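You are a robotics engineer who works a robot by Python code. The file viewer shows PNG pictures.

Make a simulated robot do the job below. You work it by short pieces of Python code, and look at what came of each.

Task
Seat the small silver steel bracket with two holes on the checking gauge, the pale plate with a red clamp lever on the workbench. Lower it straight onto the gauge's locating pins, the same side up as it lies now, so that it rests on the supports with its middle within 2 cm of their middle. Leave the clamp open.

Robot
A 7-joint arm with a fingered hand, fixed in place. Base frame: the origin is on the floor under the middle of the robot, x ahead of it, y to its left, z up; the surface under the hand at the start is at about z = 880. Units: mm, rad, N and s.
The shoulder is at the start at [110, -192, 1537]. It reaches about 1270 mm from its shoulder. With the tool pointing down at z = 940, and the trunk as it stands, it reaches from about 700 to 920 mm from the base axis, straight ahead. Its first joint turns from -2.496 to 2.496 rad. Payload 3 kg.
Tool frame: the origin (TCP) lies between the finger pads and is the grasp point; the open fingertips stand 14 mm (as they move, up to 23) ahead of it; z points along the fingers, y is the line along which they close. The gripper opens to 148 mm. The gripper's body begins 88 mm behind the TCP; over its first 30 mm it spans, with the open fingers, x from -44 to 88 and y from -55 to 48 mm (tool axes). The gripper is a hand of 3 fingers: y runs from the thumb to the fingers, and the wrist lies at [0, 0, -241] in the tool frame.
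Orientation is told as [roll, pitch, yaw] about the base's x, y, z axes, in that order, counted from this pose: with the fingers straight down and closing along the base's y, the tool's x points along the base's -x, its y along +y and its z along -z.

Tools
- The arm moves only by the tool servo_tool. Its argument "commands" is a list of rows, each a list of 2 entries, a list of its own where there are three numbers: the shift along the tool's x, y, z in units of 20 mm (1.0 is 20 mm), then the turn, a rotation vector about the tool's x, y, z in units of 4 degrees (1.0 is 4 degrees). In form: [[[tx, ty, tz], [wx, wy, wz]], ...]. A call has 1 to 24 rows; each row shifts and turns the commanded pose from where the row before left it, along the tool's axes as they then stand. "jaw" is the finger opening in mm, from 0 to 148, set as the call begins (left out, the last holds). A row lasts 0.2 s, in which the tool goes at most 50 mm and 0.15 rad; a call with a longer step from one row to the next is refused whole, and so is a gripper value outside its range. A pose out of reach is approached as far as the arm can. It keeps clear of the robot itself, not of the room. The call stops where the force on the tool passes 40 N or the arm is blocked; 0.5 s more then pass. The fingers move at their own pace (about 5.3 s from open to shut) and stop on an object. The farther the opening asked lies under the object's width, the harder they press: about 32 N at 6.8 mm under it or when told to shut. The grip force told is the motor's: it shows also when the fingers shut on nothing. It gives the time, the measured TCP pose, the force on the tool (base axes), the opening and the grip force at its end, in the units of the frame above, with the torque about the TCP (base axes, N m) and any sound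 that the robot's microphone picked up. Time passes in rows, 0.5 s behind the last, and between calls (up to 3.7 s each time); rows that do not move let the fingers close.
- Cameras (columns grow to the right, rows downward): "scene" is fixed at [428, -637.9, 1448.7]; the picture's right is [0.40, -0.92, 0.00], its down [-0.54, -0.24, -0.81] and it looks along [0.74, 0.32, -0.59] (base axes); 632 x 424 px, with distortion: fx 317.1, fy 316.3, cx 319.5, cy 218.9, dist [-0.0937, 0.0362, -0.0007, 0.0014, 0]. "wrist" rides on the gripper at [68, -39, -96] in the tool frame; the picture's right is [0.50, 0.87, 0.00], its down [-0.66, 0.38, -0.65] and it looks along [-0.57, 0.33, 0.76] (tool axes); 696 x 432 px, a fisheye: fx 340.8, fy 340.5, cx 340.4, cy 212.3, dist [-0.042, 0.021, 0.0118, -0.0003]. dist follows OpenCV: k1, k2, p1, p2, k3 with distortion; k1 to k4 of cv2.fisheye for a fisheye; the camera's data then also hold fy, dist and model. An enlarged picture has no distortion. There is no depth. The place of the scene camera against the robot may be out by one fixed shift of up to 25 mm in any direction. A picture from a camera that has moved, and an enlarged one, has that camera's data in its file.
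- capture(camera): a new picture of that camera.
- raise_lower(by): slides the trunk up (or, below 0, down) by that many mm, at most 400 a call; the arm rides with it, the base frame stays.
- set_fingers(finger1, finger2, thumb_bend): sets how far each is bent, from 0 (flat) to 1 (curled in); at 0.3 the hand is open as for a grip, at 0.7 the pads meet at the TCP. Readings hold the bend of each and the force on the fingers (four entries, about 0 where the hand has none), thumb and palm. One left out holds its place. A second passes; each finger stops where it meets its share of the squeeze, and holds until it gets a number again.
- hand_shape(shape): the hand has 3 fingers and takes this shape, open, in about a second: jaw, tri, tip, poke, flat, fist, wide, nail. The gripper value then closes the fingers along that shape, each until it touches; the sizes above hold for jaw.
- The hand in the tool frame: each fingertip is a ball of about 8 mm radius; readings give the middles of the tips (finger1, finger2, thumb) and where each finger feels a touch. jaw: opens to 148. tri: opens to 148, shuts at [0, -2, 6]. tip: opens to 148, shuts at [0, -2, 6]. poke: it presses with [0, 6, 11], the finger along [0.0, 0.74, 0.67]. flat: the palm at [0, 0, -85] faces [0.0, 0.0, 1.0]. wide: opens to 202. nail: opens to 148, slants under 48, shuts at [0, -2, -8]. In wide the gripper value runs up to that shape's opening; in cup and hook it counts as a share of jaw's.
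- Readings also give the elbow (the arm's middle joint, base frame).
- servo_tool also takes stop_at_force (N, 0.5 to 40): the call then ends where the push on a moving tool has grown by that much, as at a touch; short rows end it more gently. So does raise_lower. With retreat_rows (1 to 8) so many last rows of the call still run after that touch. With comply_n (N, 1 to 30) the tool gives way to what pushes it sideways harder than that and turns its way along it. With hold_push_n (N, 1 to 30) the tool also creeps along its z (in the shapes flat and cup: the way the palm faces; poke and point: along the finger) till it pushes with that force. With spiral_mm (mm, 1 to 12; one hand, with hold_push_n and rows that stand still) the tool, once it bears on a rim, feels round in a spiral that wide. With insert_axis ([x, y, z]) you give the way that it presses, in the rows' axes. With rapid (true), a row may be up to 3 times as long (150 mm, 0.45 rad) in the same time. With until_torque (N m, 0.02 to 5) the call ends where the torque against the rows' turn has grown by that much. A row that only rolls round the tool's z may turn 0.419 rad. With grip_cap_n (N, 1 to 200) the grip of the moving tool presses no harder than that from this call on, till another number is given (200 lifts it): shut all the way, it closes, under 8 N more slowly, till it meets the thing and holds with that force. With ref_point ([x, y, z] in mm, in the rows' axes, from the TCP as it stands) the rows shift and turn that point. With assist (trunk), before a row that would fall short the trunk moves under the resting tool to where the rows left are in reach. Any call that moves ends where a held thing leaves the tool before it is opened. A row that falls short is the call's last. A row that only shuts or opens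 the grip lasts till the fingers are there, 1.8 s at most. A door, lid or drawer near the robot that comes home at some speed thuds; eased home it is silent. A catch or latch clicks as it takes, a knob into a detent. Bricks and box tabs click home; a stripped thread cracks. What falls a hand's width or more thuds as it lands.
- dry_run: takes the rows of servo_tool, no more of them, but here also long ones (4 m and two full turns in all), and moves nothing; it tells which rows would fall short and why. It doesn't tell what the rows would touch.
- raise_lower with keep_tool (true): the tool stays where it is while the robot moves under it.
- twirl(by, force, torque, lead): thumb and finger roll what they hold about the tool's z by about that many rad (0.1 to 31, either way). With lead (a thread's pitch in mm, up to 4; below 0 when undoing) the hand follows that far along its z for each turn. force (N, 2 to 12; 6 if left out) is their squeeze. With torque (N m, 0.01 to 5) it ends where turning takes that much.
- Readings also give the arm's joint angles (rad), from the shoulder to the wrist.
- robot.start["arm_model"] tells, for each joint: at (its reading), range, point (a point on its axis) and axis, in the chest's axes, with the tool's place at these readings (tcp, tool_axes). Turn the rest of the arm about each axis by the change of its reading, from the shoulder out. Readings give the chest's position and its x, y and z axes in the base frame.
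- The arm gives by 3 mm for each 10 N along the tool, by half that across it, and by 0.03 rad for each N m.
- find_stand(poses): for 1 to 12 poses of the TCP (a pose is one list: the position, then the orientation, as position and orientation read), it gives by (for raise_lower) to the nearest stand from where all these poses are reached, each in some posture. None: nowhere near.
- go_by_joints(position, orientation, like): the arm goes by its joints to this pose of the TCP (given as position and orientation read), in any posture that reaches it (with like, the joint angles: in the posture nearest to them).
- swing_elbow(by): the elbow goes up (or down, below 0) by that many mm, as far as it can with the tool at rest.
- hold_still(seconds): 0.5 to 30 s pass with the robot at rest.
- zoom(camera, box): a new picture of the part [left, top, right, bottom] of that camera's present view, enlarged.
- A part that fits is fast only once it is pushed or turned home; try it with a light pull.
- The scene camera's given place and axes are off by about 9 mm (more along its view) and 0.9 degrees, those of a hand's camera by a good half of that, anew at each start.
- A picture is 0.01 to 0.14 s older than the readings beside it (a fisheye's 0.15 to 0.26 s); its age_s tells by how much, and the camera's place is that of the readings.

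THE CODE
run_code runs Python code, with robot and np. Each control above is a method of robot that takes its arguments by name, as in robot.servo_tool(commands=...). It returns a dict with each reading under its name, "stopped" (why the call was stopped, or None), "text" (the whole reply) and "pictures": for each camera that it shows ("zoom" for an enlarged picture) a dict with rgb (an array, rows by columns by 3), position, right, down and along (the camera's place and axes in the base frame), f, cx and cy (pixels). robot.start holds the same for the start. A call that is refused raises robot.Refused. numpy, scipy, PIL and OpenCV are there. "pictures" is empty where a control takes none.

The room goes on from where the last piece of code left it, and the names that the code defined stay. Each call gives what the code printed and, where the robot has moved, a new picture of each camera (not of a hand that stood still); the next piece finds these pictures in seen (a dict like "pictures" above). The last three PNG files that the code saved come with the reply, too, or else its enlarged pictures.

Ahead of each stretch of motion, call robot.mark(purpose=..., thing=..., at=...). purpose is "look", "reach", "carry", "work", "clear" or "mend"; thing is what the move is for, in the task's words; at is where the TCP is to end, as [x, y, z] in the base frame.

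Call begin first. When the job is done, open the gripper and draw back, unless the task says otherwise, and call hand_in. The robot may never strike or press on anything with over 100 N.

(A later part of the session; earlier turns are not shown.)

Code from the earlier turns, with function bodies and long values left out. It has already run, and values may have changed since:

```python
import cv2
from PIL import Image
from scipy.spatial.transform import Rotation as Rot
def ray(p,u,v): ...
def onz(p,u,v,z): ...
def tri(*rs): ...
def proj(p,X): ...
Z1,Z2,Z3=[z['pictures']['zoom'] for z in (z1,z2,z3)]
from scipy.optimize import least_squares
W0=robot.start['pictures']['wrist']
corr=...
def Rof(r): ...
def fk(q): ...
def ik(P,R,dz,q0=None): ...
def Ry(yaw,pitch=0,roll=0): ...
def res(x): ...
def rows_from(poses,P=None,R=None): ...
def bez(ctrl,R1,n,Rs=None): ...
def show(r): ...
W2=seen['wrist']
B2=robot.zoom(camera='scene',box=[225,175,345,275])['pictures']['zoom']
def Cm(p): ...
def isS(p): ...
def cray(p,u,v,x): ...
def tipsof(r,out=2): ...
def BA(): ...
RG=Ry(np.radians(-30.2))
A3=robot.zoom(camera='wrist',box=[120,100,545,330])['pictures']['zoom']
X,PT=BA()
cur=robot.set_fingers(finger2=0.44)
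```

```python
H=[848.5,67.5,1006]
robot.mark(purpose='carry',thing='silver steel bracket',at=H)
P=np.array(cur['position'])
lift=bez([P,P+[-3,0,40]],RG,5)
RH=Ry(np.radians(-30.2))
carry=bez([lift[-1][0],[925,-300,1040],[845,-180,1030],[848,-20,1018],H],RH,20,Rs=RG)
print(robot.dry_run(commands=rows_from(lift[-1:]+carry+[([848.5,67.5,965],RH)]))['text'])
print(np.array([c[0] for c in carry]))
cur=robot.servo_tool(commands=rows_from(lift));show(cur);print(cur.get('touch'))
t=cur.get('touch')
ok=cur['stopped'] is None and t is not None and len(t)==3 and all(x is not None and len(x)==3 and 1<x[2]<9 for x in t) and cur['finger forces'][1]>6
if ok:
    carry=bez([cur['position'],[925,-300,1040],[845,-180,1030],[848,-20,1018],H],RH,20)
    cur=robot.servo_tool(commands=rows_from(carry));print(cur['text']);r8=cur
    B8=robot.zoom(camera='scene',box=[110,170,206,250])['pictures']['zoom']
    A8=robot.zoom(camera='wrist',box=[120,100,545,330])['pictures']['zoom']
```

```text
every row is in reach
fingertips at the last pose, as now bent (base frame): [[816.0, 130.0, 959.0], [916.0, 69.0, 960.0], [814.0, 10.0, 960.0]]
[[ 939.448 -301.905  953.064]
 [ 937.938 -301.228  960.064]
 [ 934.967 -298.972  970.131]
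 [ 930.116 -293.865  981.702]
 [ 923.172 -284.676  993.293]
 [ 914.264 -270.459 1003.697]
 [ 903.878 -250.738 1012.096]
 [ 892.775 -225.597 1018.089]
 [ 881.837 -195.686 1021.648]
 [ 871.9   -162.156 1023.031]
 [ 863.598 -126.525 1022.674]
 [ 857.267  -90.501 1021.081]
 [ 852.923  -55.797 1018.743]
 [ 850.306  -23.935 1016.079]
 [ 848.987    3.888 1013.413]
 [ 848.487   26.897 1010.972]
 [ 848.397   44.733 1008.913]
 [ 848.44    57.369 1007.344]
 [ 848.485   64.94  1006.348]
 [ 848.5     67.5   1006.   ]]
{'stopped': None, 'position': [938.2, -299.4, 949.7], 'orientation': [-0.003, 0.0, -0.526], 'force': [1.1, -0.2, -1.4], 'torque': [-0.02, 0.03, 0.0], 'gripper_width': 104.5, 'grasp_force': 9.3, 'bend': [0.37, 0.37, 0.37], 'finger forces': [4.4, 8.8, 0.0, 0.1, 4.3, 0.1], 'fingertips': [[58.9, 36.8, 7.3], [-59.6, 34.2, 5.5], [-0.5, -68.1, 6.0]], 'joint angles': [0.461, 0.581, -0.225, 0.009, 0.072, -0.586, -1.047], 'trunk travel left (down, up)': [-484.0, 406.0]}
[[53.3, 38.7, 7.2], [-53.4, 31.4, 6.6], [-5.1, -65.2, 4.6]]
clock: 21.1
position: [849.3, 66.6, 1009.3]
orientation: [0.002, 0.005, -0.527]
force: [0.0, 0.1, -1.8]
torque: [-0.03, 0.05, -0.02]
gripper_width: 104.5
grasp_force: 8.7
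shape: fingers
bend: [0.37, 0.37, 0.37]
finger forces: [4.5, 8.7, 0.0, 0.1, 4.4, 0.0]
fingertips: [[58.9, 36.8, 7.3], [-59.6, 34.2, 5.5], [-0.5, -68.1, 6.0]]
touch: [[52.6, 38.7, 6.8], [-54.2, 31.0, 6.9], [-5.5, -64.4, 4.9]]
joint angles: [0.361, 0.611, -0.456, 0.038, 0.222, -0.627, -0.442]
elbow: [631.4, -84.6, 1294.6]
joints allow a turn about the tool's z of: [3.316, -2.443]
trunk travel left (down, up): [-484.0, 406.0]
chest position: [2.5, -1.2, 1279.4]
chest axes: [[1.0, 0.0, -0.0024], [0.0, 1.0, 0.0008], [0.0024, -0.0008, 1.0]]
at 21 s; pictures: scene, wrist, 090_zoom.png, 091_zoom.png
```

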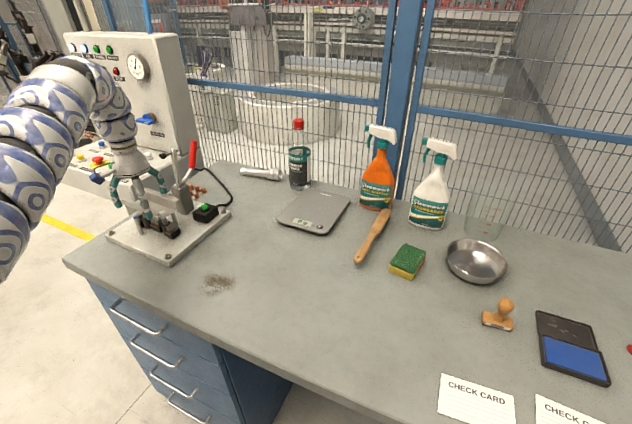

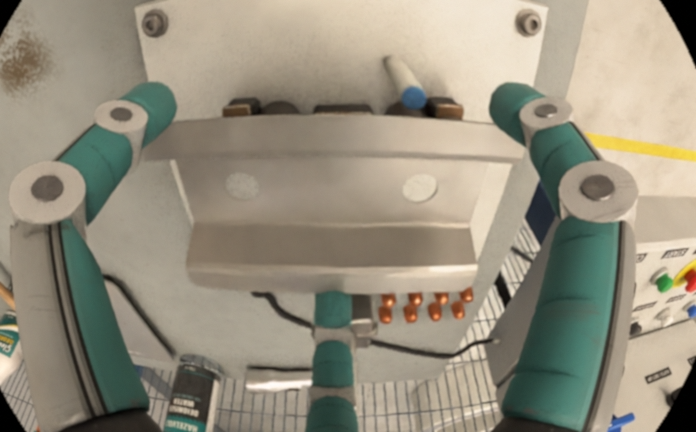

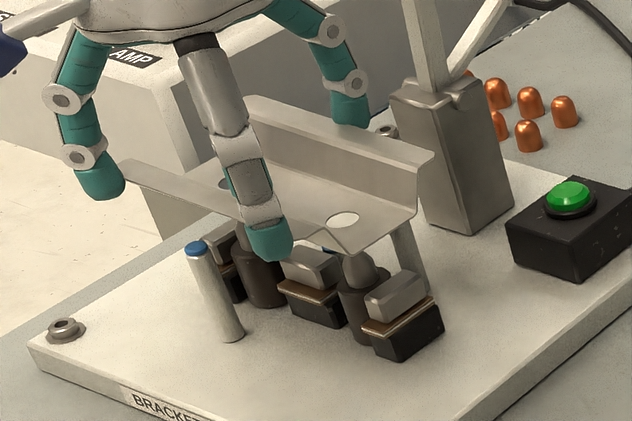

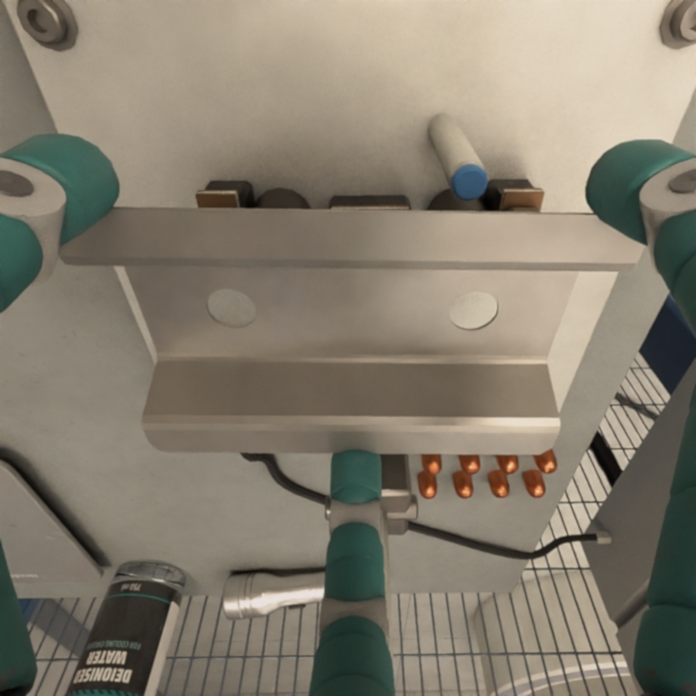

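```python
corr['bn']+=[(A8,469,182),(B8,196,247)]
corr['H1']=[(A8,473.5,310),(B8,233,184)];corr['H2']=[(A8,232,308),(B8,342,219.5)]
corr['WFR']=[(A8,157,357),(B8,416,211)]
corr['FFL']=[(A8,541,453),(B8,256,95)];corr['FFR']=[(A8,166,450),(B8,430,149)]
corr['shimR']=[(A8,198,207),(B8,387,339),(Z2,388,306)]
corr['shimR']=[(A8,195,192),(B8,387,338),(Z2,388,304)]
corr['shimL']=[(A8,544,190),(Z3,606,297)]
corr['screwNL']=[(seen['wrist'],531,23),(B8,62,324),(W0,477,18)]
corr.pop('j_f1');corr['j_f1']=[(B2,175,141),(W2,597,183)]
h1obs=corr.pop('H1')
X,PT=BA()
for n in ('pinL','pinR','bn','bf','bm','H2','WFR','FFL','FFR','shimR','shimL','h1','h2','wfr','flFL2','flFR'):print(n,PT[n])
o,d=cray(A8,473.5,310,X);o2,d2=cray(A8,232,308,X)
for z in (PT['H2'][2],):
    a=o+d*(z-o[2])/d[2];b=o2+d2*(z-o2[2])/d2[2];print(a,b,np.linalg.norm(a-b))
```

```text
46.514625628380585 [-13.755  -5.898   9.09   -0.005  -0.008   0.017   2.941   0.031   5.804   0.004   0.      0.003] [[ 0.255 -5.238  0.044 -0.001 -0.     0.   ]
 [ 0.754 -0.066 -1.155  0.001  0.    -0.   ]
 [ 0.218 -1.615  0.461 -0.001  0.    -0.   ]
 [-0.512 -1.551  0.781 -0.    -0.    -0.   ]
 [-0.551  0.097 -0.476  0.     0.001  0.   ]]
pinL [866.651 106.827 962.247]
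pinR [866.589  27.356 962.362]
bn [828.769  96.847 963.611]
bf [904.002  37.083 963.185]
bm [882.082  66.759 940.02 ]
H2 [862.318  20.926 982.698]
WFR [882.827  -9.503 983.835]
FFL [ 912.675  128.988 1004.282]
FFR [ 905.21    -5.034 1007.539]
shimR [846.522  -3.453 924.945]
shimL [847.054 136.779 924.784]
h1 [ 959.81  -263.364  884.158]
h2 [ 959.249 -342.874  885.034]
wfr [ 978.919 -372.66   885.259]
flFL2 [1005.056 -237.189  907.983]
flFR [1004.031 -368.783  908.664]
[863.655 105.636 982.698] [862.016  26.293 982.698] 79.36056252270917
at 21 s; pictures: none, as the robot has not moved
```

```python
def cproj(p,Xw,x):
    q=dict(p)
    if isS(p): R=Rot.from_rotvec(x[3:6]);q['position']=p['position']+x[:3]
    else: C=Cm(p);R=Rot.from_rotvec(C@x[9:12]);q['position']=p['position']+C@x[6:9]
    for k in ('right','down','along'):q[k]=R.apply(p[k])
    return proj(q,Xw)
print(sorted({tuple(o[0]['position']) for n in corr for o in corr[n] if not isS(o[0])}))
for n in ('bn','H2','WFR','FFL','FFR','shimR','shimL','screwNL'):
    print(n,[ (np.array(ob[1:])-cproj(ob[0],PT[n],X)).round(1) for ob in corr[n]], tri(*[cray(*ob,X) for ob in corr[n]]))
D8=robot.zoom(camera='scene',box=[132,192,184,232])['pictures']['zoom']
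E8=robot.zoom(camera='wrist',box=[210,45,475,215])['pictures']['zoom']
for n in ('pinL','pinR'):
    print(n,[cproj(D8,PT[n]+[0,0,h],X) for h in (-20,0,20)],cproj(E8,PT[n]+[0,0,20],X))
```

```text
[(np.float64(771.4), np.float64(66.6), np.float64(1106.8)), (np.float64(835.4), np.float64(17.1), np.float64(1307.6)), (np.float64(861.1), np.float64(-300.5), np.float64(1005.1)), (np.float64(862.3), np.float64(-306.6), np.float64(1097.1)), (np.float64(863.0), np.float64(-307.9), np.float64(1266.6))]
bn [array([ 1.7, -0.8]), array([ 2.4, -4.3]), array([18.4, -1.5]), array([ 0.7, -0.1])] (array([829.286,  99.317, 962.268]), [np.float64(1.4161065070249392), np.float64(2.6133549591614407), np.float64(3.5020597428316185), np.float64(1.1059334551542523)])
H2 [array([16.2, -0.9]), array([-0.2,  0.2])] (array([864.72 ,  25.038, 979.499]), [np.float64(0.3137971929287613), np.float64(0.3137971929289169)])
WFR [array([15. , -1.2]), array([ 0.1, -0.4])] (array([885.329,  -5.944, 981.042]), [np.float64(0.37605125904695136), np.float64(0.3760512590471407)])
FFL [array([12.5, -0.3]), array([-2.5,  1.1])] (array([ 915.107,  134.778, 1001.622]), [np.float64(0.7065835982317181), np.float64(0.70658359823135)])
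FFR [array([15.2, -1.7]), array([ 0.2, -1.2])] (array([ 908.144,   -1.393, 1005.159]), [np.float64(0.3590896569484252), np.float64(0.3590896569485034)])
shimR [array([13.3, -0.6]), array([2.4, 2. ]), array([-1.8, -1. ])] (array([848.704,   0.176, 921.23 ]), [np.float64(0.8689760519608334), np.float64(1.2554504090181096), np.float64(1.2396277655339947)])
shimL [array([14.4, -1. ]), array([ 1.4, -2.6])] (array([845.586, 138.272, 928.477]), [np.float64(2.6469699244745306), np.float64(2.646969924474289)])
screwNL [array([7.6, 1.2]), array([ 0.4, -0. ]), array([ 0.7, -0.5])] (array([790.804, 181.036, 911.797]), [np.float64(2.9671625164878965), np.float64(1.752657104493056), np.float64(1.7249635909224141)])
pinL [array([184.476, 244.133]), array([160.585, 183.797]), array([136.043, 121.818])] [527.73  520.131]
pinR [array([400.114, 317.224]), array([378.466, 256.019]), array([356.21 , 193.092])] [125.957 523.622]
at 21 s; pictures: 093_zoom.png, 094_zoom.png
```

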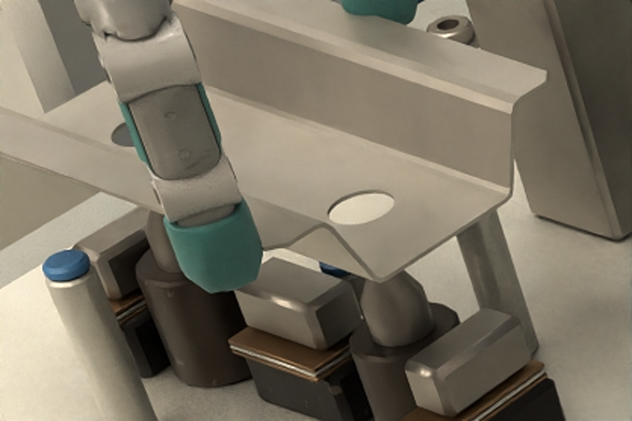

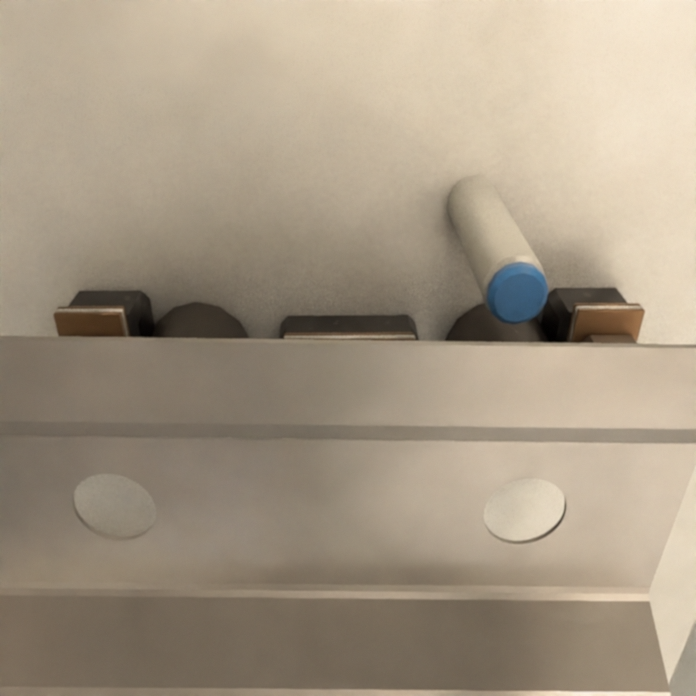

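```python
# bracket model from its pose on the bench
c=(PT['h1']+PT['h2'])/2;ey=PT['h1']-PT['h2'];ey/=np.linalg.norm(ey)
ex=(PT['flFL2']+PT['flFR']-PT['flNL2']-PT['flNR']);ex-=ey*(ex@ey);ex/=np.linalg.norm(ex);Mb=np.array([ex,ey,np.cross(ex,ey)])
for n in ('h1','h2','flFL2','flFR','flNL2','flNR','wfl','wfr'):print(n,Mb@(PT[n]-c))
e8=np.array([0.255,-5.238,0.044])
def cr(p,u,v):
    o,d=cray(p,u,v,X)
    return (o,d) if isS(p) else (o+e8,d+np.cross([-0.001,0,0],d))
hf=23.5
ob=[([0,39.75,0],(E8,525,510.5)),([0,-39.75,0],(E8,115,506)),([0,-39.75,0],(D8,362,208)),([44.7,66,hf],(A8,541,453)),([44.7,-66,hf],(A8,166,450)),([44.7,66,hf],(B8,256,95)),([44.7,-66,hf],(D8,545,69))]
def f(x):
    R=Rot.from_rotvec(x[3:]);r=[]
    for m,o_ in ob:
        o,d=cr(*o_);r+=list(np.cross(R.apply(m)+x[:3]-o,d))
    for o_ in ((E8,0,336.5),(E8,696,346.5),(D8,0,147),(D8,160,213)):
        o,d=cr(*o_);n=np.cross(d,R.apply([0,1,0]));n/=np.linalg.norm(n);r.append((R.apply([-44.7,0,hf-(1 if o_[0] is D8 else 0)])+x[:3]-o)@n)
    return np.array(r)
s=least_squares(f,[863,61,982,0,0,0],loss='soft_l1',f_scale=.4);print(s.x[:3],np.degrees(s.x[3:]),s.fun.round(1))
print('bench pose tilt',np.degrees(Rot.from_matrix(Mb.T).as_rotvec()),'pins mid',(PT['pinL']+PT['pinR'])/2)
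```

```text
h1 [ 0.    39.758 -0.   ]
h2 [  0.    -39.758  -0.   ]
flFL2 [45.213 65.987 23.828]
flFR [ 45.112 -65.61   23.061]
flNL2 [-44.449  65.855  23.751]
flNR [-44.013 -66.621  23.138]
wfl [19.455 69.301  0.875]
wfr [ 19.878 -69.406  -0.228]
[863.015  60.787 983.081] [ 0.216  0.278 -1.045] [-0.2 -0.1 -0.2 -0.1  0.1 -0.1 -0.6  0.3 -0.1  0.4 -0.3  0.4  0.1 -0.   0.1 -0.3  0.2 -0.   0.3 -0.1  0.3  0.2 -0.  -1.9  0. ]
bench pose tilt [-0.632 -0.362 -0.402] pins mid [866.62   67.091 962.305]
at 21 s; pictures: none, as the robot has not moved
```

```python
robot.mark(purpose='carry',thing='silver steel bracket',at=[852.9,72.6,969])
RS=Ry(-0.527+np.radians(1.05))
path=bez([cur['position'],[852.9,72.6,1006],[852.9,72.6,1000],[852.9,72.6,995],[852.9,72.6,985]],RS,8)
cur=robot.servo_tool(commands=rows_from(path),stop_at_force=4);print(cur['text']);r9=cur
D9=robot.zoom(camera='scene',box=[132,196,184,236])['pictures']['zoom']
E9=robot.zoom(camera='wrist',box=[210,45,475,215])['pictures']['zoom']
```

```text
clock: 23.3
position: [853.9, 71.2, 984.5]
orientation: [0.004, -0.001, -0.509]
force: [-0.8, -0.2, -1.7]
torque: [0.0, 0.02, -0.01]
gripper_width: 104.5
grasp_force: 9.4
shape: fingers
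bend: [0.37, 0.37, 0.37]
finger forces: [4.4, 8.7, 0.0, 0.0, 4.4, 0.0]
fingertips: [[58.9, 36.8, 7.3], [-59.6, 34.2, 5.5], [-0.5, -68.1, 6.0]]
touch: [[53.3, 38.9, 6.2], [-54.4, 30.7, 5.8], [-5.6, -65.0, 4.8]]
joint angles: [0.344, 0.607, -0.454, 0.023, 0.204, -0.602, -0.463]
elbow: [632.4, -78.5, 1284.1]
joints allow a turn about the tool's z of: [3.491, -2.443]
trunk travel left (down, up): [-484.0, 406.0]
chest position: [2.5, -1.3, 1279.4]
chest axes: [[1.0, 0.0001, -0.0024], [-0.0001, 1.0, 0.0008], [0.0024, -0.0008, 1.0]]
at 23 s; pictures: scene, wrist, 096_zoom.png, 097_zoom.png
```

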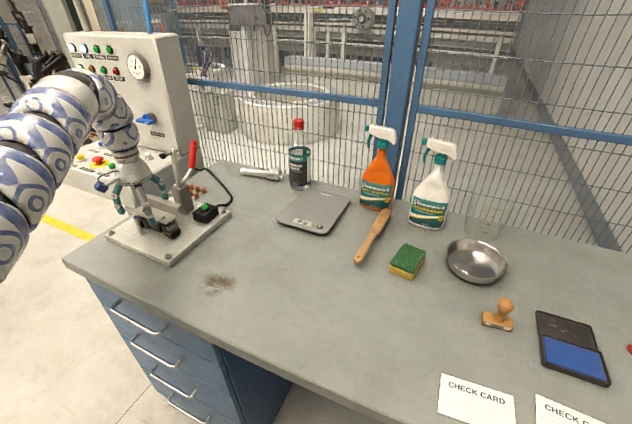

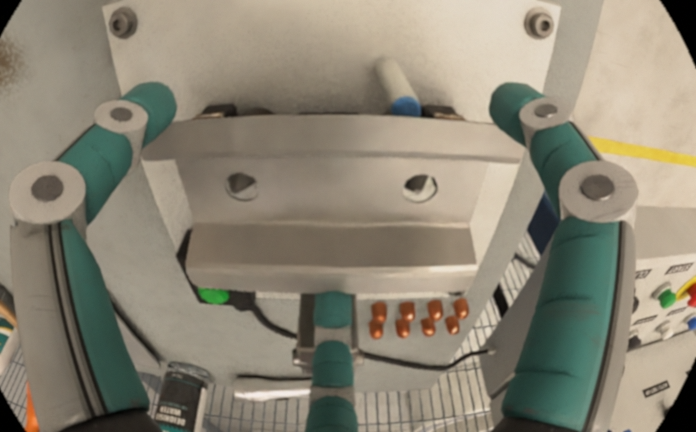

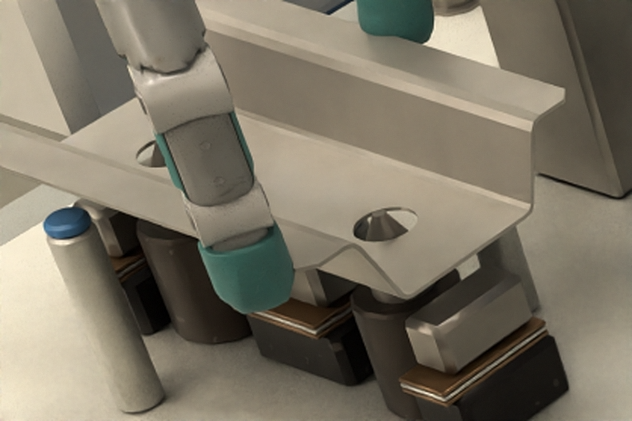

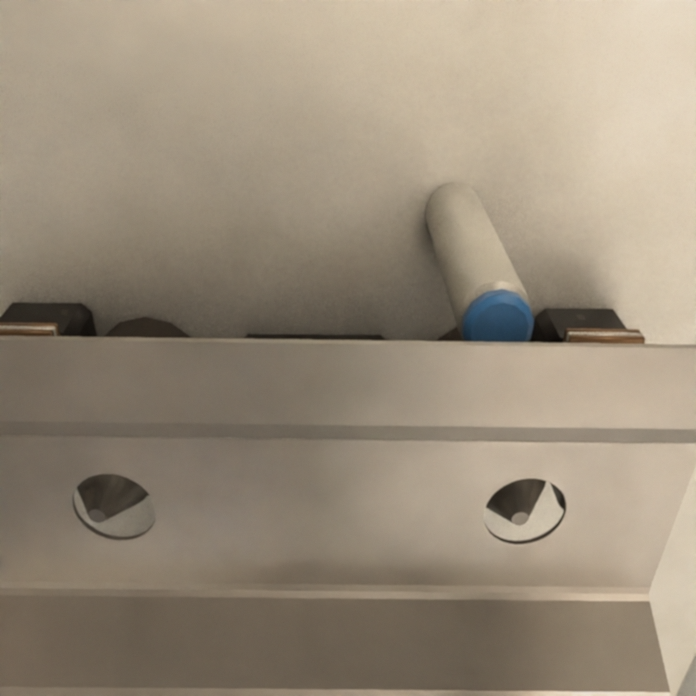

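```python
def pair(p,a,b,L=79.5):
    (o,d1),(_,d2)=cray(p,*a,X),cray(p,*b,X);d1=d1/-d1[2];d2=d2/-d2[2];h=L/np.linalg.norm(d1-d2)
    A,B=o+h*d1,o+h*d2;return (A+B)/2,np.degrees(np.arctan2(-(A-B)[0],(A-B)[1]))
hp,ha=pair(E9,(525,510.5),(114.5,506));pp,pa=pair(E9,(520,518.5),(96.5,515))
print(hp,ha,pp,pa,pp-hp,pa-ha)
print(tri(cray(E9,96.5,515,X),cray(D9,379,213,X))[0]-tri(cray(E9,114.5,506,X),cray(D9,385.5,224,X))[0])
```

```text
[867.227  71.962 956.915] -0.2661566618598814 [865.773  69.866 961.569] -0.08564069310178303 [-1.454 -2.096  4.654] 0.1805159687580984
[-1.924 -1.861  5.431]
at 23 s; pictures: none, as the robot has not moved
```

```python
robot.mark(purpose='carry',thing='silver steel bracket',at=[852.3,69.3,969])
RS=Ry(-0.509+np.radians(0.2))
path=[([852.6,69.7,983.5],RS),([852.3,69.3,982],RS)]+[([852.3,69.3,z],RS) for z in (980,978,976,974.5,973,972,971,970,969,968,967)]
cur=robot.servo_tool(commands=rows_from(path),stop_at_force=4);print(cur['text']);r10=cur
D10=robot.zoom(camera='scene',box=[132,198,184,238])['pictures']['zoom']
E10=robot.zoom(camera='wrist',box=[210,45,475,215])['pictures']['zoom']
```

```text
clock: 27.0
position: [850.1, 70.4, 968.2]
orientation: [-0.007, -0.001, -0.509]
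force: [-2.8, -0.6, 0.5]
torque: [0.02, 0.11, 0.01]
gripper_width: 104.5
grasp_force: 8.2
shape: fingers
bend: [0.37, 0.38, 0.37]
finger forces: [4.9, 7.2, 0.0, 0.0, 5.1, 0.0]
fingertips: [[57.8, 36.6, 6.9], [-58.4, 32.6, 5.5], [-0.5, -68.1, 6.0]]
touch: [[52.7, 39.6, 5.1], [-54.0, 31.1, 0.7], [-4.7, -64.5, 4.5]]
joint angles: [0.344, 0.59, -0.457, 0.033, 0.159, -0.609, -0.463]
elbow: [631.5, -73.7, 1268.0]
joints allow a turn about the tool's z of: [3.491, -2.443]
trunk travel left (down, up): [-484.0, 406.0]
chest position: [3.1, -0.3, 1281.8]
chest axes: [[1.0, 0.0, -0.002], [0.0, 1.0, 0.0009], [0.002, -0.0009, 1.0]]
stopped in row 13: the force on the tool changed by as much as was asked; the commanded pose now lies on the row's line, as far along as the tool got
at 27 s; pictures: scene, wrist, 100_zoom.png, 101_zoom.png
```

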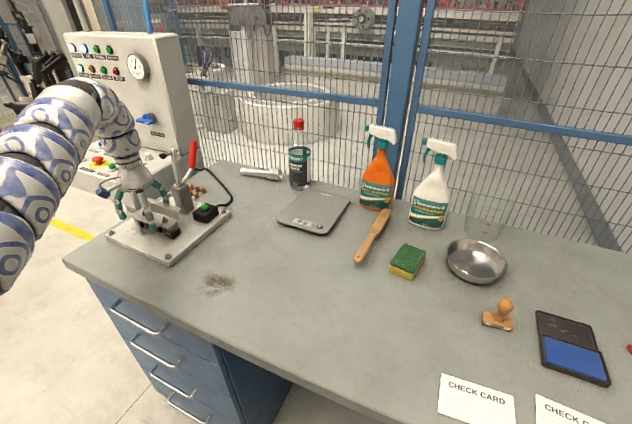

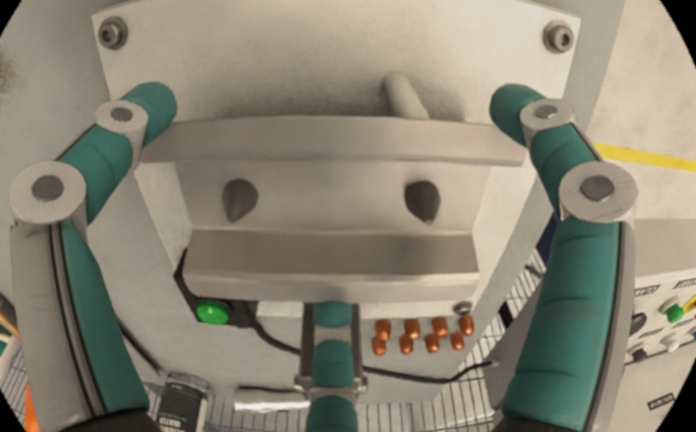

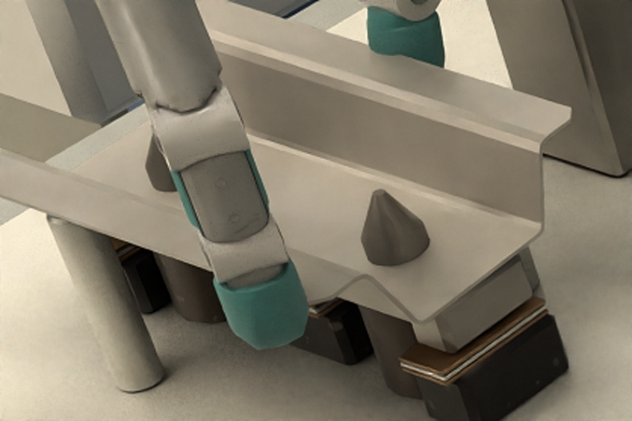

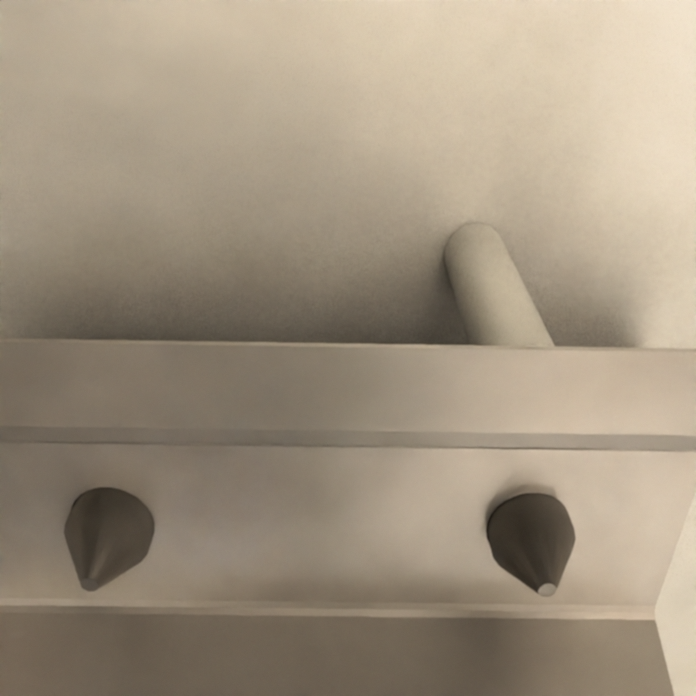

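```python
hp,ha=pair(E10,(531,527),(109.5,522));pp,pa=pair(E10,(546.5,589.5),(89,584))
print(hp,ha,pp,pa,pp-hp)
# support tops
for a,b in (((Z2,426,219),(Z3,128,146)),((Z2,280,187),(Z3,384,281)),((Z2,325,203),(Z3,297,224))):print(tri(cray(*a,X),cray(*b,X)))
A10=robot.zoom(camera='wrist',box=[120,100,545,330])['pictures']['zoom']
G10=robot.zoom(camera='scene',box=[154,212,184,234])['pictures']['zoom']
B10=robot.zoom(camera='scene',box=[115,190,205,250])['pictures']['zoom']
```

```text
[865.102  70.303 946.206] -0.05010849778625917 [866.475  70.254 962.216] -0.10367016951221485 [ 1.373 -0.048 16.01 ]
(array([881.01 ,   9.659, 939.945]), [np.float64(2.4844820105618037), np.float64(2.4844820105618055)])
(array([872.005,  79.598, 941.945]), [np.float64(0.6952373653333416), np.float64(0.6952373653332558)])
(array([872.437,  54.202, 941.163]), [np.float64(0.46684158097908307), np.float64(0.4668415809789909)])
at 27 s; pictures: 103_zoom.png, 104_zoom.png, 105_zoom.png
```

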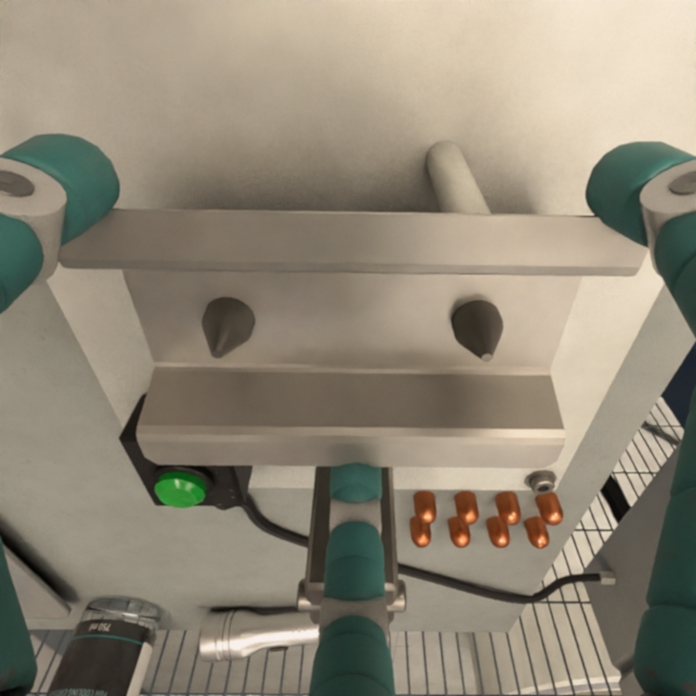

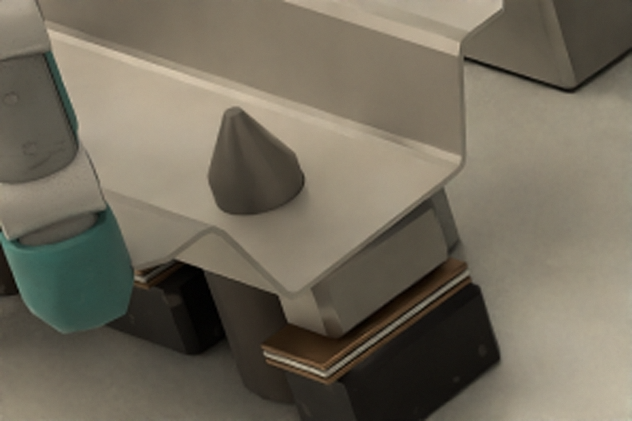

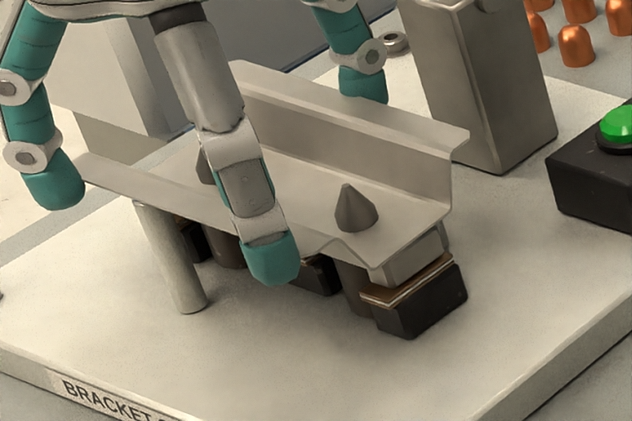

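```python
e10=(PT['pinL']+PT['pinR'])/2-pp
def cr(p,u,v):
    o,d=cray(p,u,v,X)
    return (o,d) if isS(p) else (o+e10,d)
ob=[([0,39.75,0],(E10,531,527)),([0,-39.75,0],(E10,109.5,522)),([0,-39.75,0],(G10,257,185)),([44.7,66,hf],(A10,546,467)),([44.7,-66,hf],(A10,161,464)),([44.7,66,hf],(B10,241,60)),([44.7,-66,hf],(D10,569,106))]
def f(x):
    R=Rot.from_rotvec(x[3:]);r=[]
    for m,o_ in ob:
        o,d=cr(*o_);r+=list(np.cross(R.apply(m)+x[:3]-o,d))
    for o_ in ((E10,0,339),(E10,696,350)):
        o,d=cr(*o_);n=np.cross(d,R.apply([0,1,0]));n/=np.linalg.norm(n);r.append((R.apply([-44.7,0,hf])+x[:3]-o)@n)
    return np.array(r)
s=least_squares(f,[866,67,946,0,0,0],loss='soft_l1',f_scale=.4);print(s.x[:3],np.degrees(s.x[3:]),s.fun.round(1))
```

```text
[866.489  67.422 944.793] [-0.348 -2.555 -0.096] [ 0.2 -0.   0.1 -0.6  0.2 -0.5  0.3 -0.2 -0.1  0.3 -0.2  0.3  0.2  0.1  0.2 -0.5 -0.  -0.5 -0.1 -0.2 -0.3  0.5  0.2]
at 27 s; pictures: none, as the robot has not moved
```

```python
P=np.array(cur['position']);R=Rof(cur)
robot.mark(purpose='carry',thing='silver steel bracket',at=(P+[0.2,0,-2.6]).tolist())
path=[(P+np.array([0.2,0,-2.6])*k/5,Rot.from_rotvec(np.radians([0.3,2.0,0])*k/5).as_matrix()@R) for k in range(1,6)]
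cur=robot.servo_tool(commands=rows_from(path),stop_at_force=4);print(cur['text']);r11=cur
G11=robot.zoom(camera='scene',box=[154,212,184,234])['pictures']['zoom']
E11=robot.zoom(camera='wrist',box=[210,60,475,230])['pictures']['zoom']
```

```text
clock: 28.5
position: [850.5, 70.9, 966.5]
orientation: [-0.015, 0.033, -0.506]
force: [-2.5, -1.7, 0.9]
torque: [-0.05, 0.1, 0.04]
gripper_width: 104.5
grasp_force: 8.1
shape: fingers
bend: [0.37, 0.39, 0.37]
finger forces: [4.8, 6.7, 0.0, 0.0, 4.8, 0.0]
fingertips: [[57.8, 36.6, 6.9], [-56.7, 32.3, 5.9], [-0.5, -68.1, 6.0]]
touch: [[53.1, 40.0, 5.2], [-54.7, 31.6, -1.6], [-4.6, -65.9, 3.6]]
joint angles: [0.302, 0.586, -0.424, 0.033, 0.168, -0.616, -0.483]
elbow: [639.4, -73.9, 1266.6]
joints allow a turn about the tool's z of: [3.491, -2.443]
trunk travel left (down, up): [-484.0, 406.0]
chest position: [3.2, -0.4, 1281.8]
chest axes: [[1.0, -0.0001, -0.0021], [0.0001, 1.0, 0.0009], [0.0021, -0.0009, 1.0]]
at 28 s; pictures: scene, wrist, 107_zoom.png, 108_zoom.png
```

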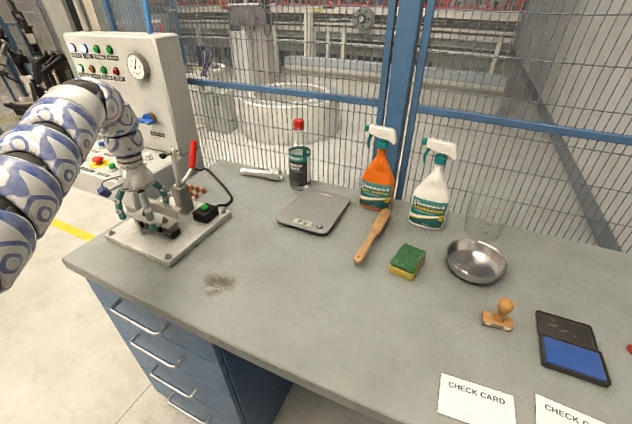

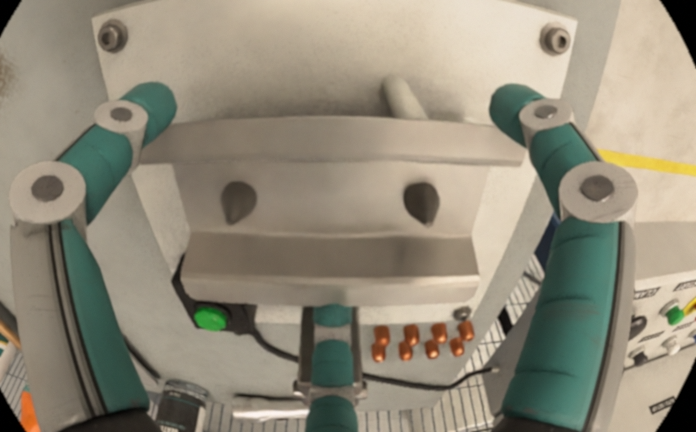

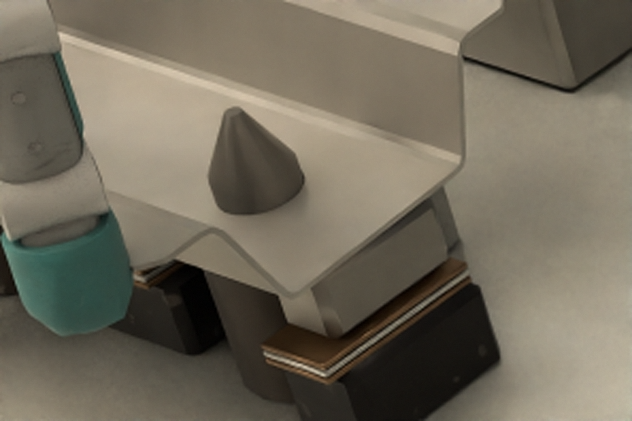

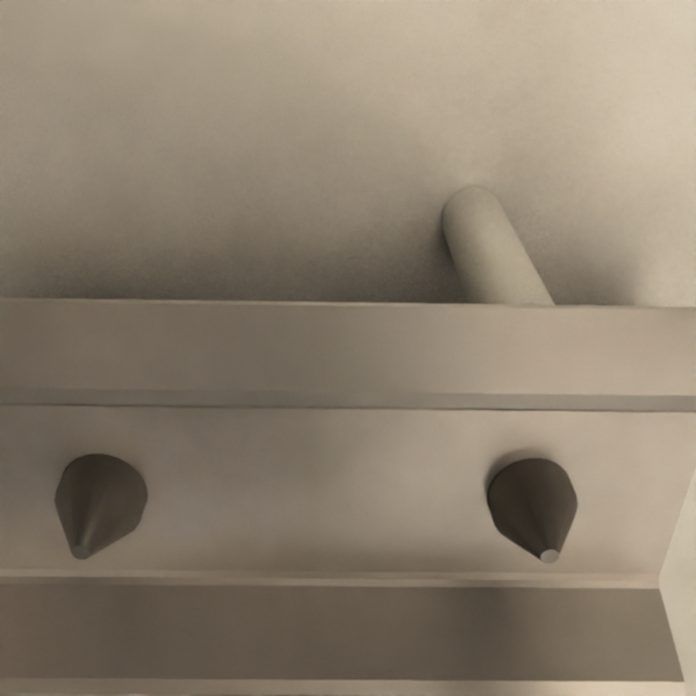

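```python
robot.mark(purpose='clear',thing='silver steel bracket',at=list(cur['position']))
cur=robot.set_fingers(finger1=0.31,thumb_bend=0.31,finger2=0.31);print(cur['text']);r12=cur
G12=robot.zoom(camera='scene',box=[154,212,184,234])['pictures']['zoom']
E12=robot.zoom(camera='wrist',box=[210,60,475,230])['pictures']['zoom']
B12=robot.zoom(camera='scene',box=[115,190,205,250])['pictures']['zoom']
```

```text
clock: 29.9
position: [852.0, 71.4, 967.3]
orientation: [-0.012, 0.031, -0.509]
force: [0.4, -0.1, 0.2]
mean force: [-1.85, -0.62, 0.82]
torque: [0.01, 0.03, -0.01]
gripper_width: 130.8
grasp_force: 0.0
shape: fingers
bend: [0.31, 0.31, 0.31]
finger forces: [0.0, 0.1, 0.0, 0.0, 0.0, 0.1]
fingertips: [[66.6, 41.7, 6.8], [-70.6, 39.7, 5.6], [-0.2, -88.1, 2.3]]
joint angles: [0.305, 0.586, -0.426, 0.033, 0.166, -0.616, -0.482]
elbow: [639.4, -73.9, 1266.6]
trunk travel left (down, up): [-484.0, 406.0]
chest position: [3.5, -0.3, 1281.8]
chest axes: [[1.0, 0.0, -0.0023], [0.0, 1.0, 0.0008], [0.0023, -0.0008, 1.0]]
at 30 s; pictures: scene, wrist, 111_zoom.png, 112_zoom.png, 113_zoom.png
```

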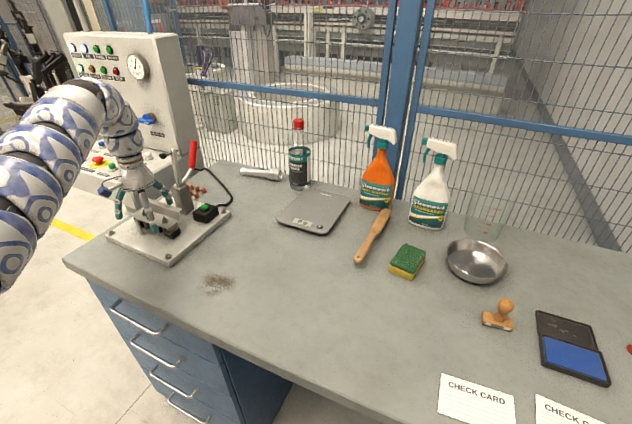

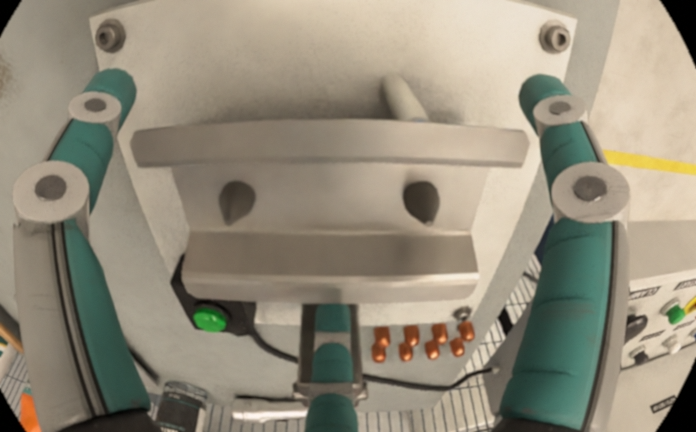

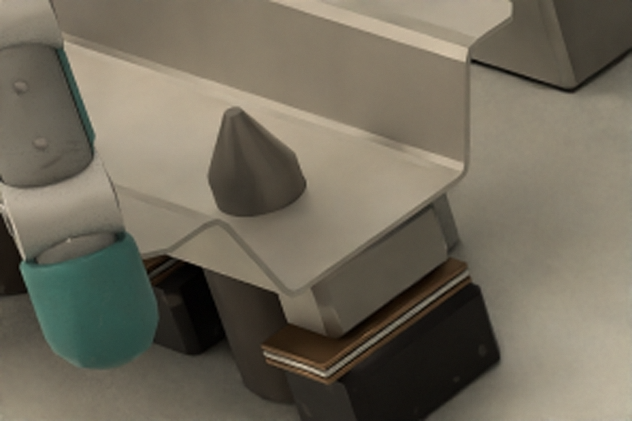

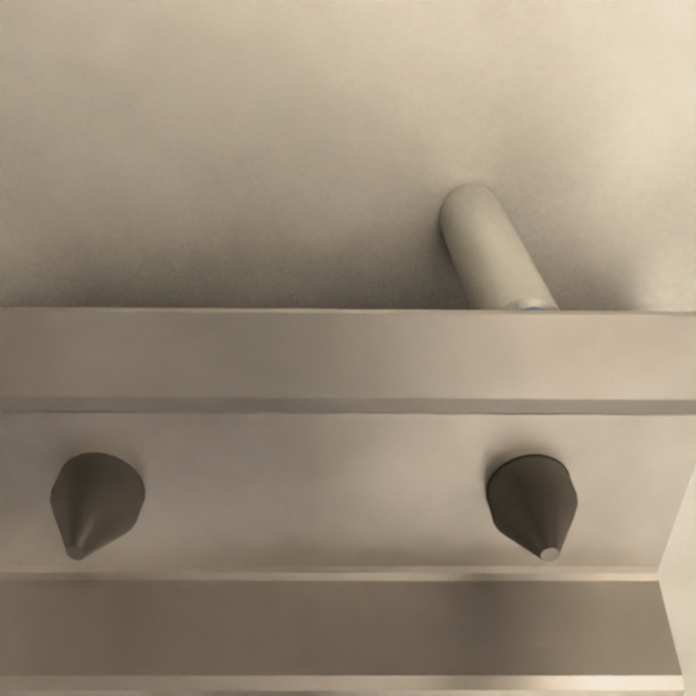

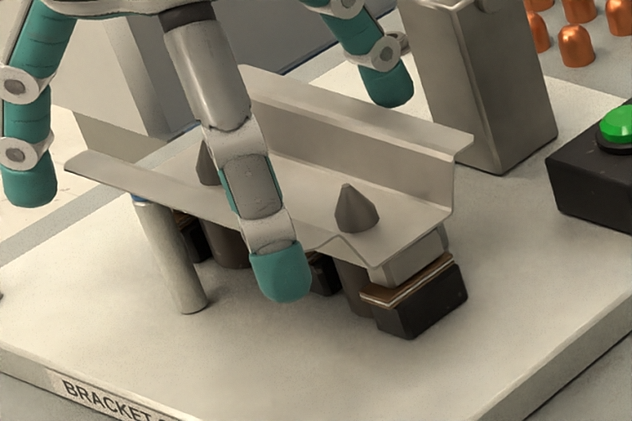

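```python
pp,pa=pair(E12,(549,554),(75.5,552))
e10=(PT['pinL']+PT['pinR'])/2-pp
ob=[([0,39.75,0],(E12,532,491)),([0,-39.75,0],(E12,98,489)),([0,-39.75,0],(G12,258,187)),([44.7,66,hf],(B12,249,65)),([44.7,-66,hf],(B12,472,133))]
def f(x):
    R=Rot.from_rotvec(x[3:]);r=[]
    for m,o_ in ob:
        o,d=cr(*o_);r+=list(np.cross(R.apply(m)+x[:3]-o,d))
    for o_ in ((E12,0,307),(E12,696,312)):
        o,d=cr(*o_);n=np.cross(d,R.apply([0,1,0]));n/=np.linalg.norm(n);r.append((R.apply([-44.7,0,hf])+x[:3]-o)@n)
    return np.array(r)
s=least_squares(f,[866,67,946,0,0,0],loss='soft_l1',f_scale=.4);print(s.x[:3],np.degrees(s.x[3:]),s.fun.round(1))
# support top outlines from the first wrist view, drawn at trial heights in the first scene view
im=cv2.resize(Z2['rgb'][160:300,235:465],None,fx=5,fy=5,interpolation=cv2.INTER_CUBIC).copy()
for quad in ([(327,168),(410,234),(383,281),(297,224)],[(88,122),(128,146),(180,18)]):
    for z,col in ((941,(255,0,0)),(943,(0,255,0))):
        for uv in quad:
            o,d=cray(Z3,*uv,X);o=o+[0.75,-0.07,-1.15];d=d+np.cross([0.001,0,0],d);Pq=o+d*(z-o[2])/d[2]
            q=(cproj(Z2,Pq,X)-[235,160]+.5)*5;cv2.circle(im,(int(q[0]),int(q[1])),3,col,-1)
Image.fromarray(im).save('sup.png')
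back=bez([cur['position'],[852,71,1015],[850,71,1025],[785,60,1070]],Ry(-0.509),12)
print(robot.dry_run(commands=rows_from(back))['text'])
```

```text
[866.888  66.955 943.887] [-1.406 -0.093 -0.961] [ 1.  -0.   0.7 -0.1 -0.  -0.1  0.3 -0.2 -0.  -0.2 -0.1 -0.3 -0.3 -0.  -0.3  0.2  0.8]
every row is in reach
fingertips at the last pose, as now bent (base frame): [[747.0, 128.0, 1061.0], [866.0, 60.0, 1062.0], [742.0, -18.0, 1065.0]]
at 30 s; pictures: scene, wrist, sup.png
```

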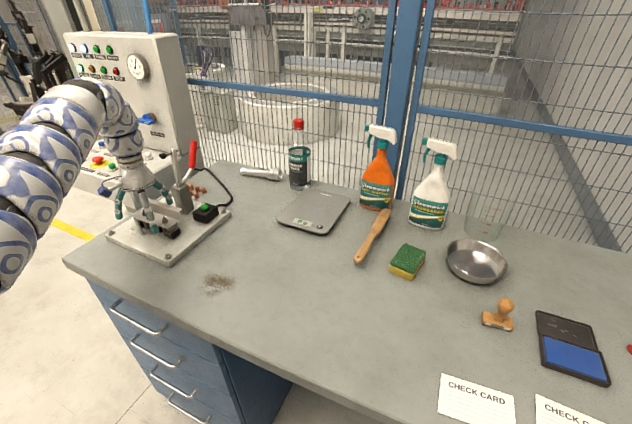

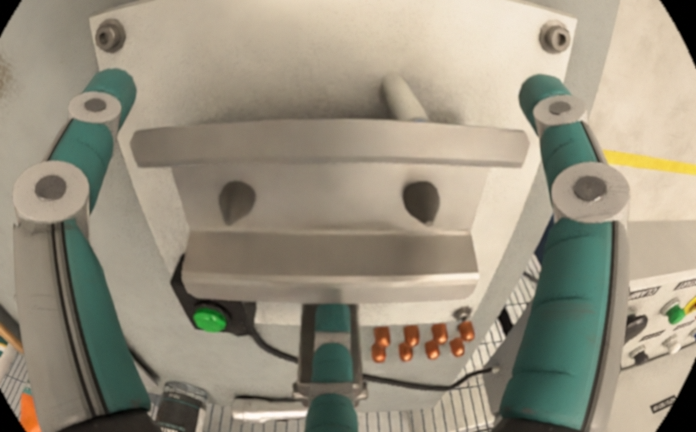

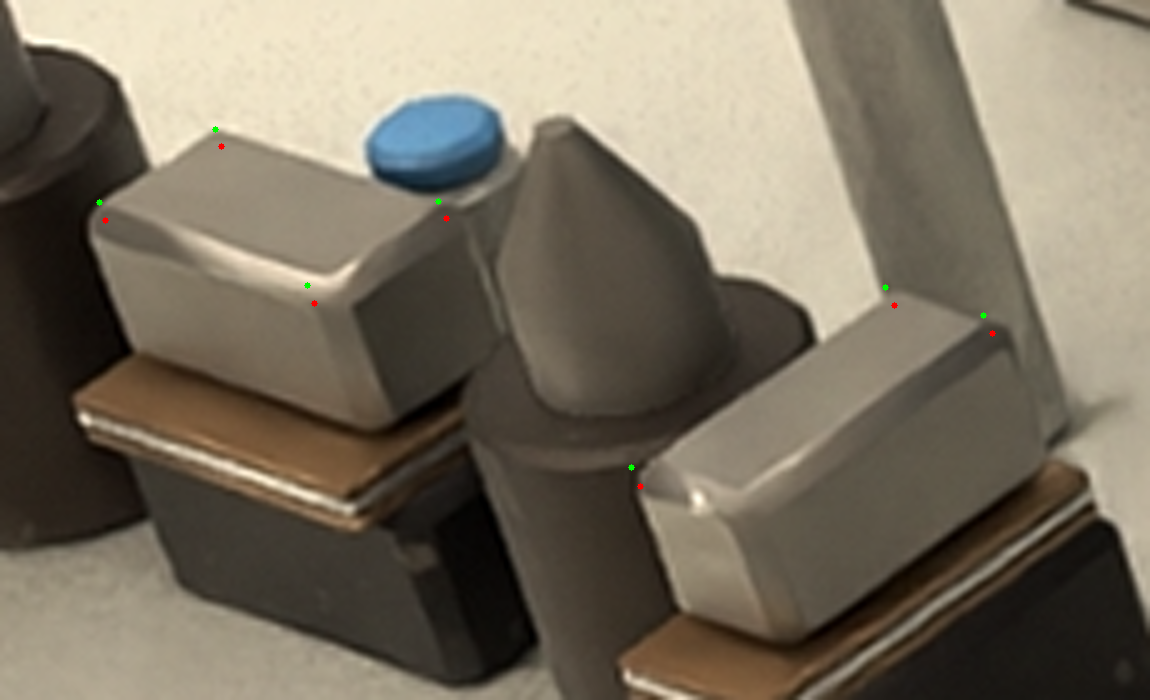

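```python
robot.mark(purpose='clear',thing='silver steel bracket',at=[785,60,1070])
cur=robot.servo_tool(commands=rows_from(back));print(cur['text'])
B13=robot.zoom(camera='scene',box=[122,196,190,240])['pictures']['zoom']
E13=robot.zoom(camera='wrist',box=[235,100,475,260])['pictures']['zoom']
C13=robot.zoom(camera='scene',box=[90,130,250,280])['pictures']['zoom']
```

```text
clock: 33.0
position: [783.2, 58.8, 1067.3]
orientation: [-0.005, 0.001, -0.511]
force: [-0.4, -0.1, 0.5]
torque: [-0.04, -0.04, -0.03]
gripper_width: 124.7
grasp_force: 0.0
shape: fingers
bend: [0.31, 0.31, 0.31]
finger forces: [0.0, 0.0, 0.0, 0.1, 0.1, 0.0]
fingertips: [[69.2, 39.6, 6.1], [-68.5, 39.9, 5.9], [0.7, -81.1, 6.0]]
joint angles: [0.6, 0.627, -0.6, 0.101, 0.328, -0.691, -0.316]
elbow: [593.1, -118.6, 1318.2]
joints allow a turn about the tool's z of: [3.316, -2.618]
trunk travel left (down, up): [-484.0, 406.0]
chest position: [3.2, -0.5, 1282.1]
chest axes: [[1.0, 0.0, -0.0021], [0.0, 1.0, 0.001], [0.0021, -0.001, 1.0]]
at 33 s; pictures: scene, wrist, 118_zoom.png, 119_zoom.png, 120_zoom.png
```

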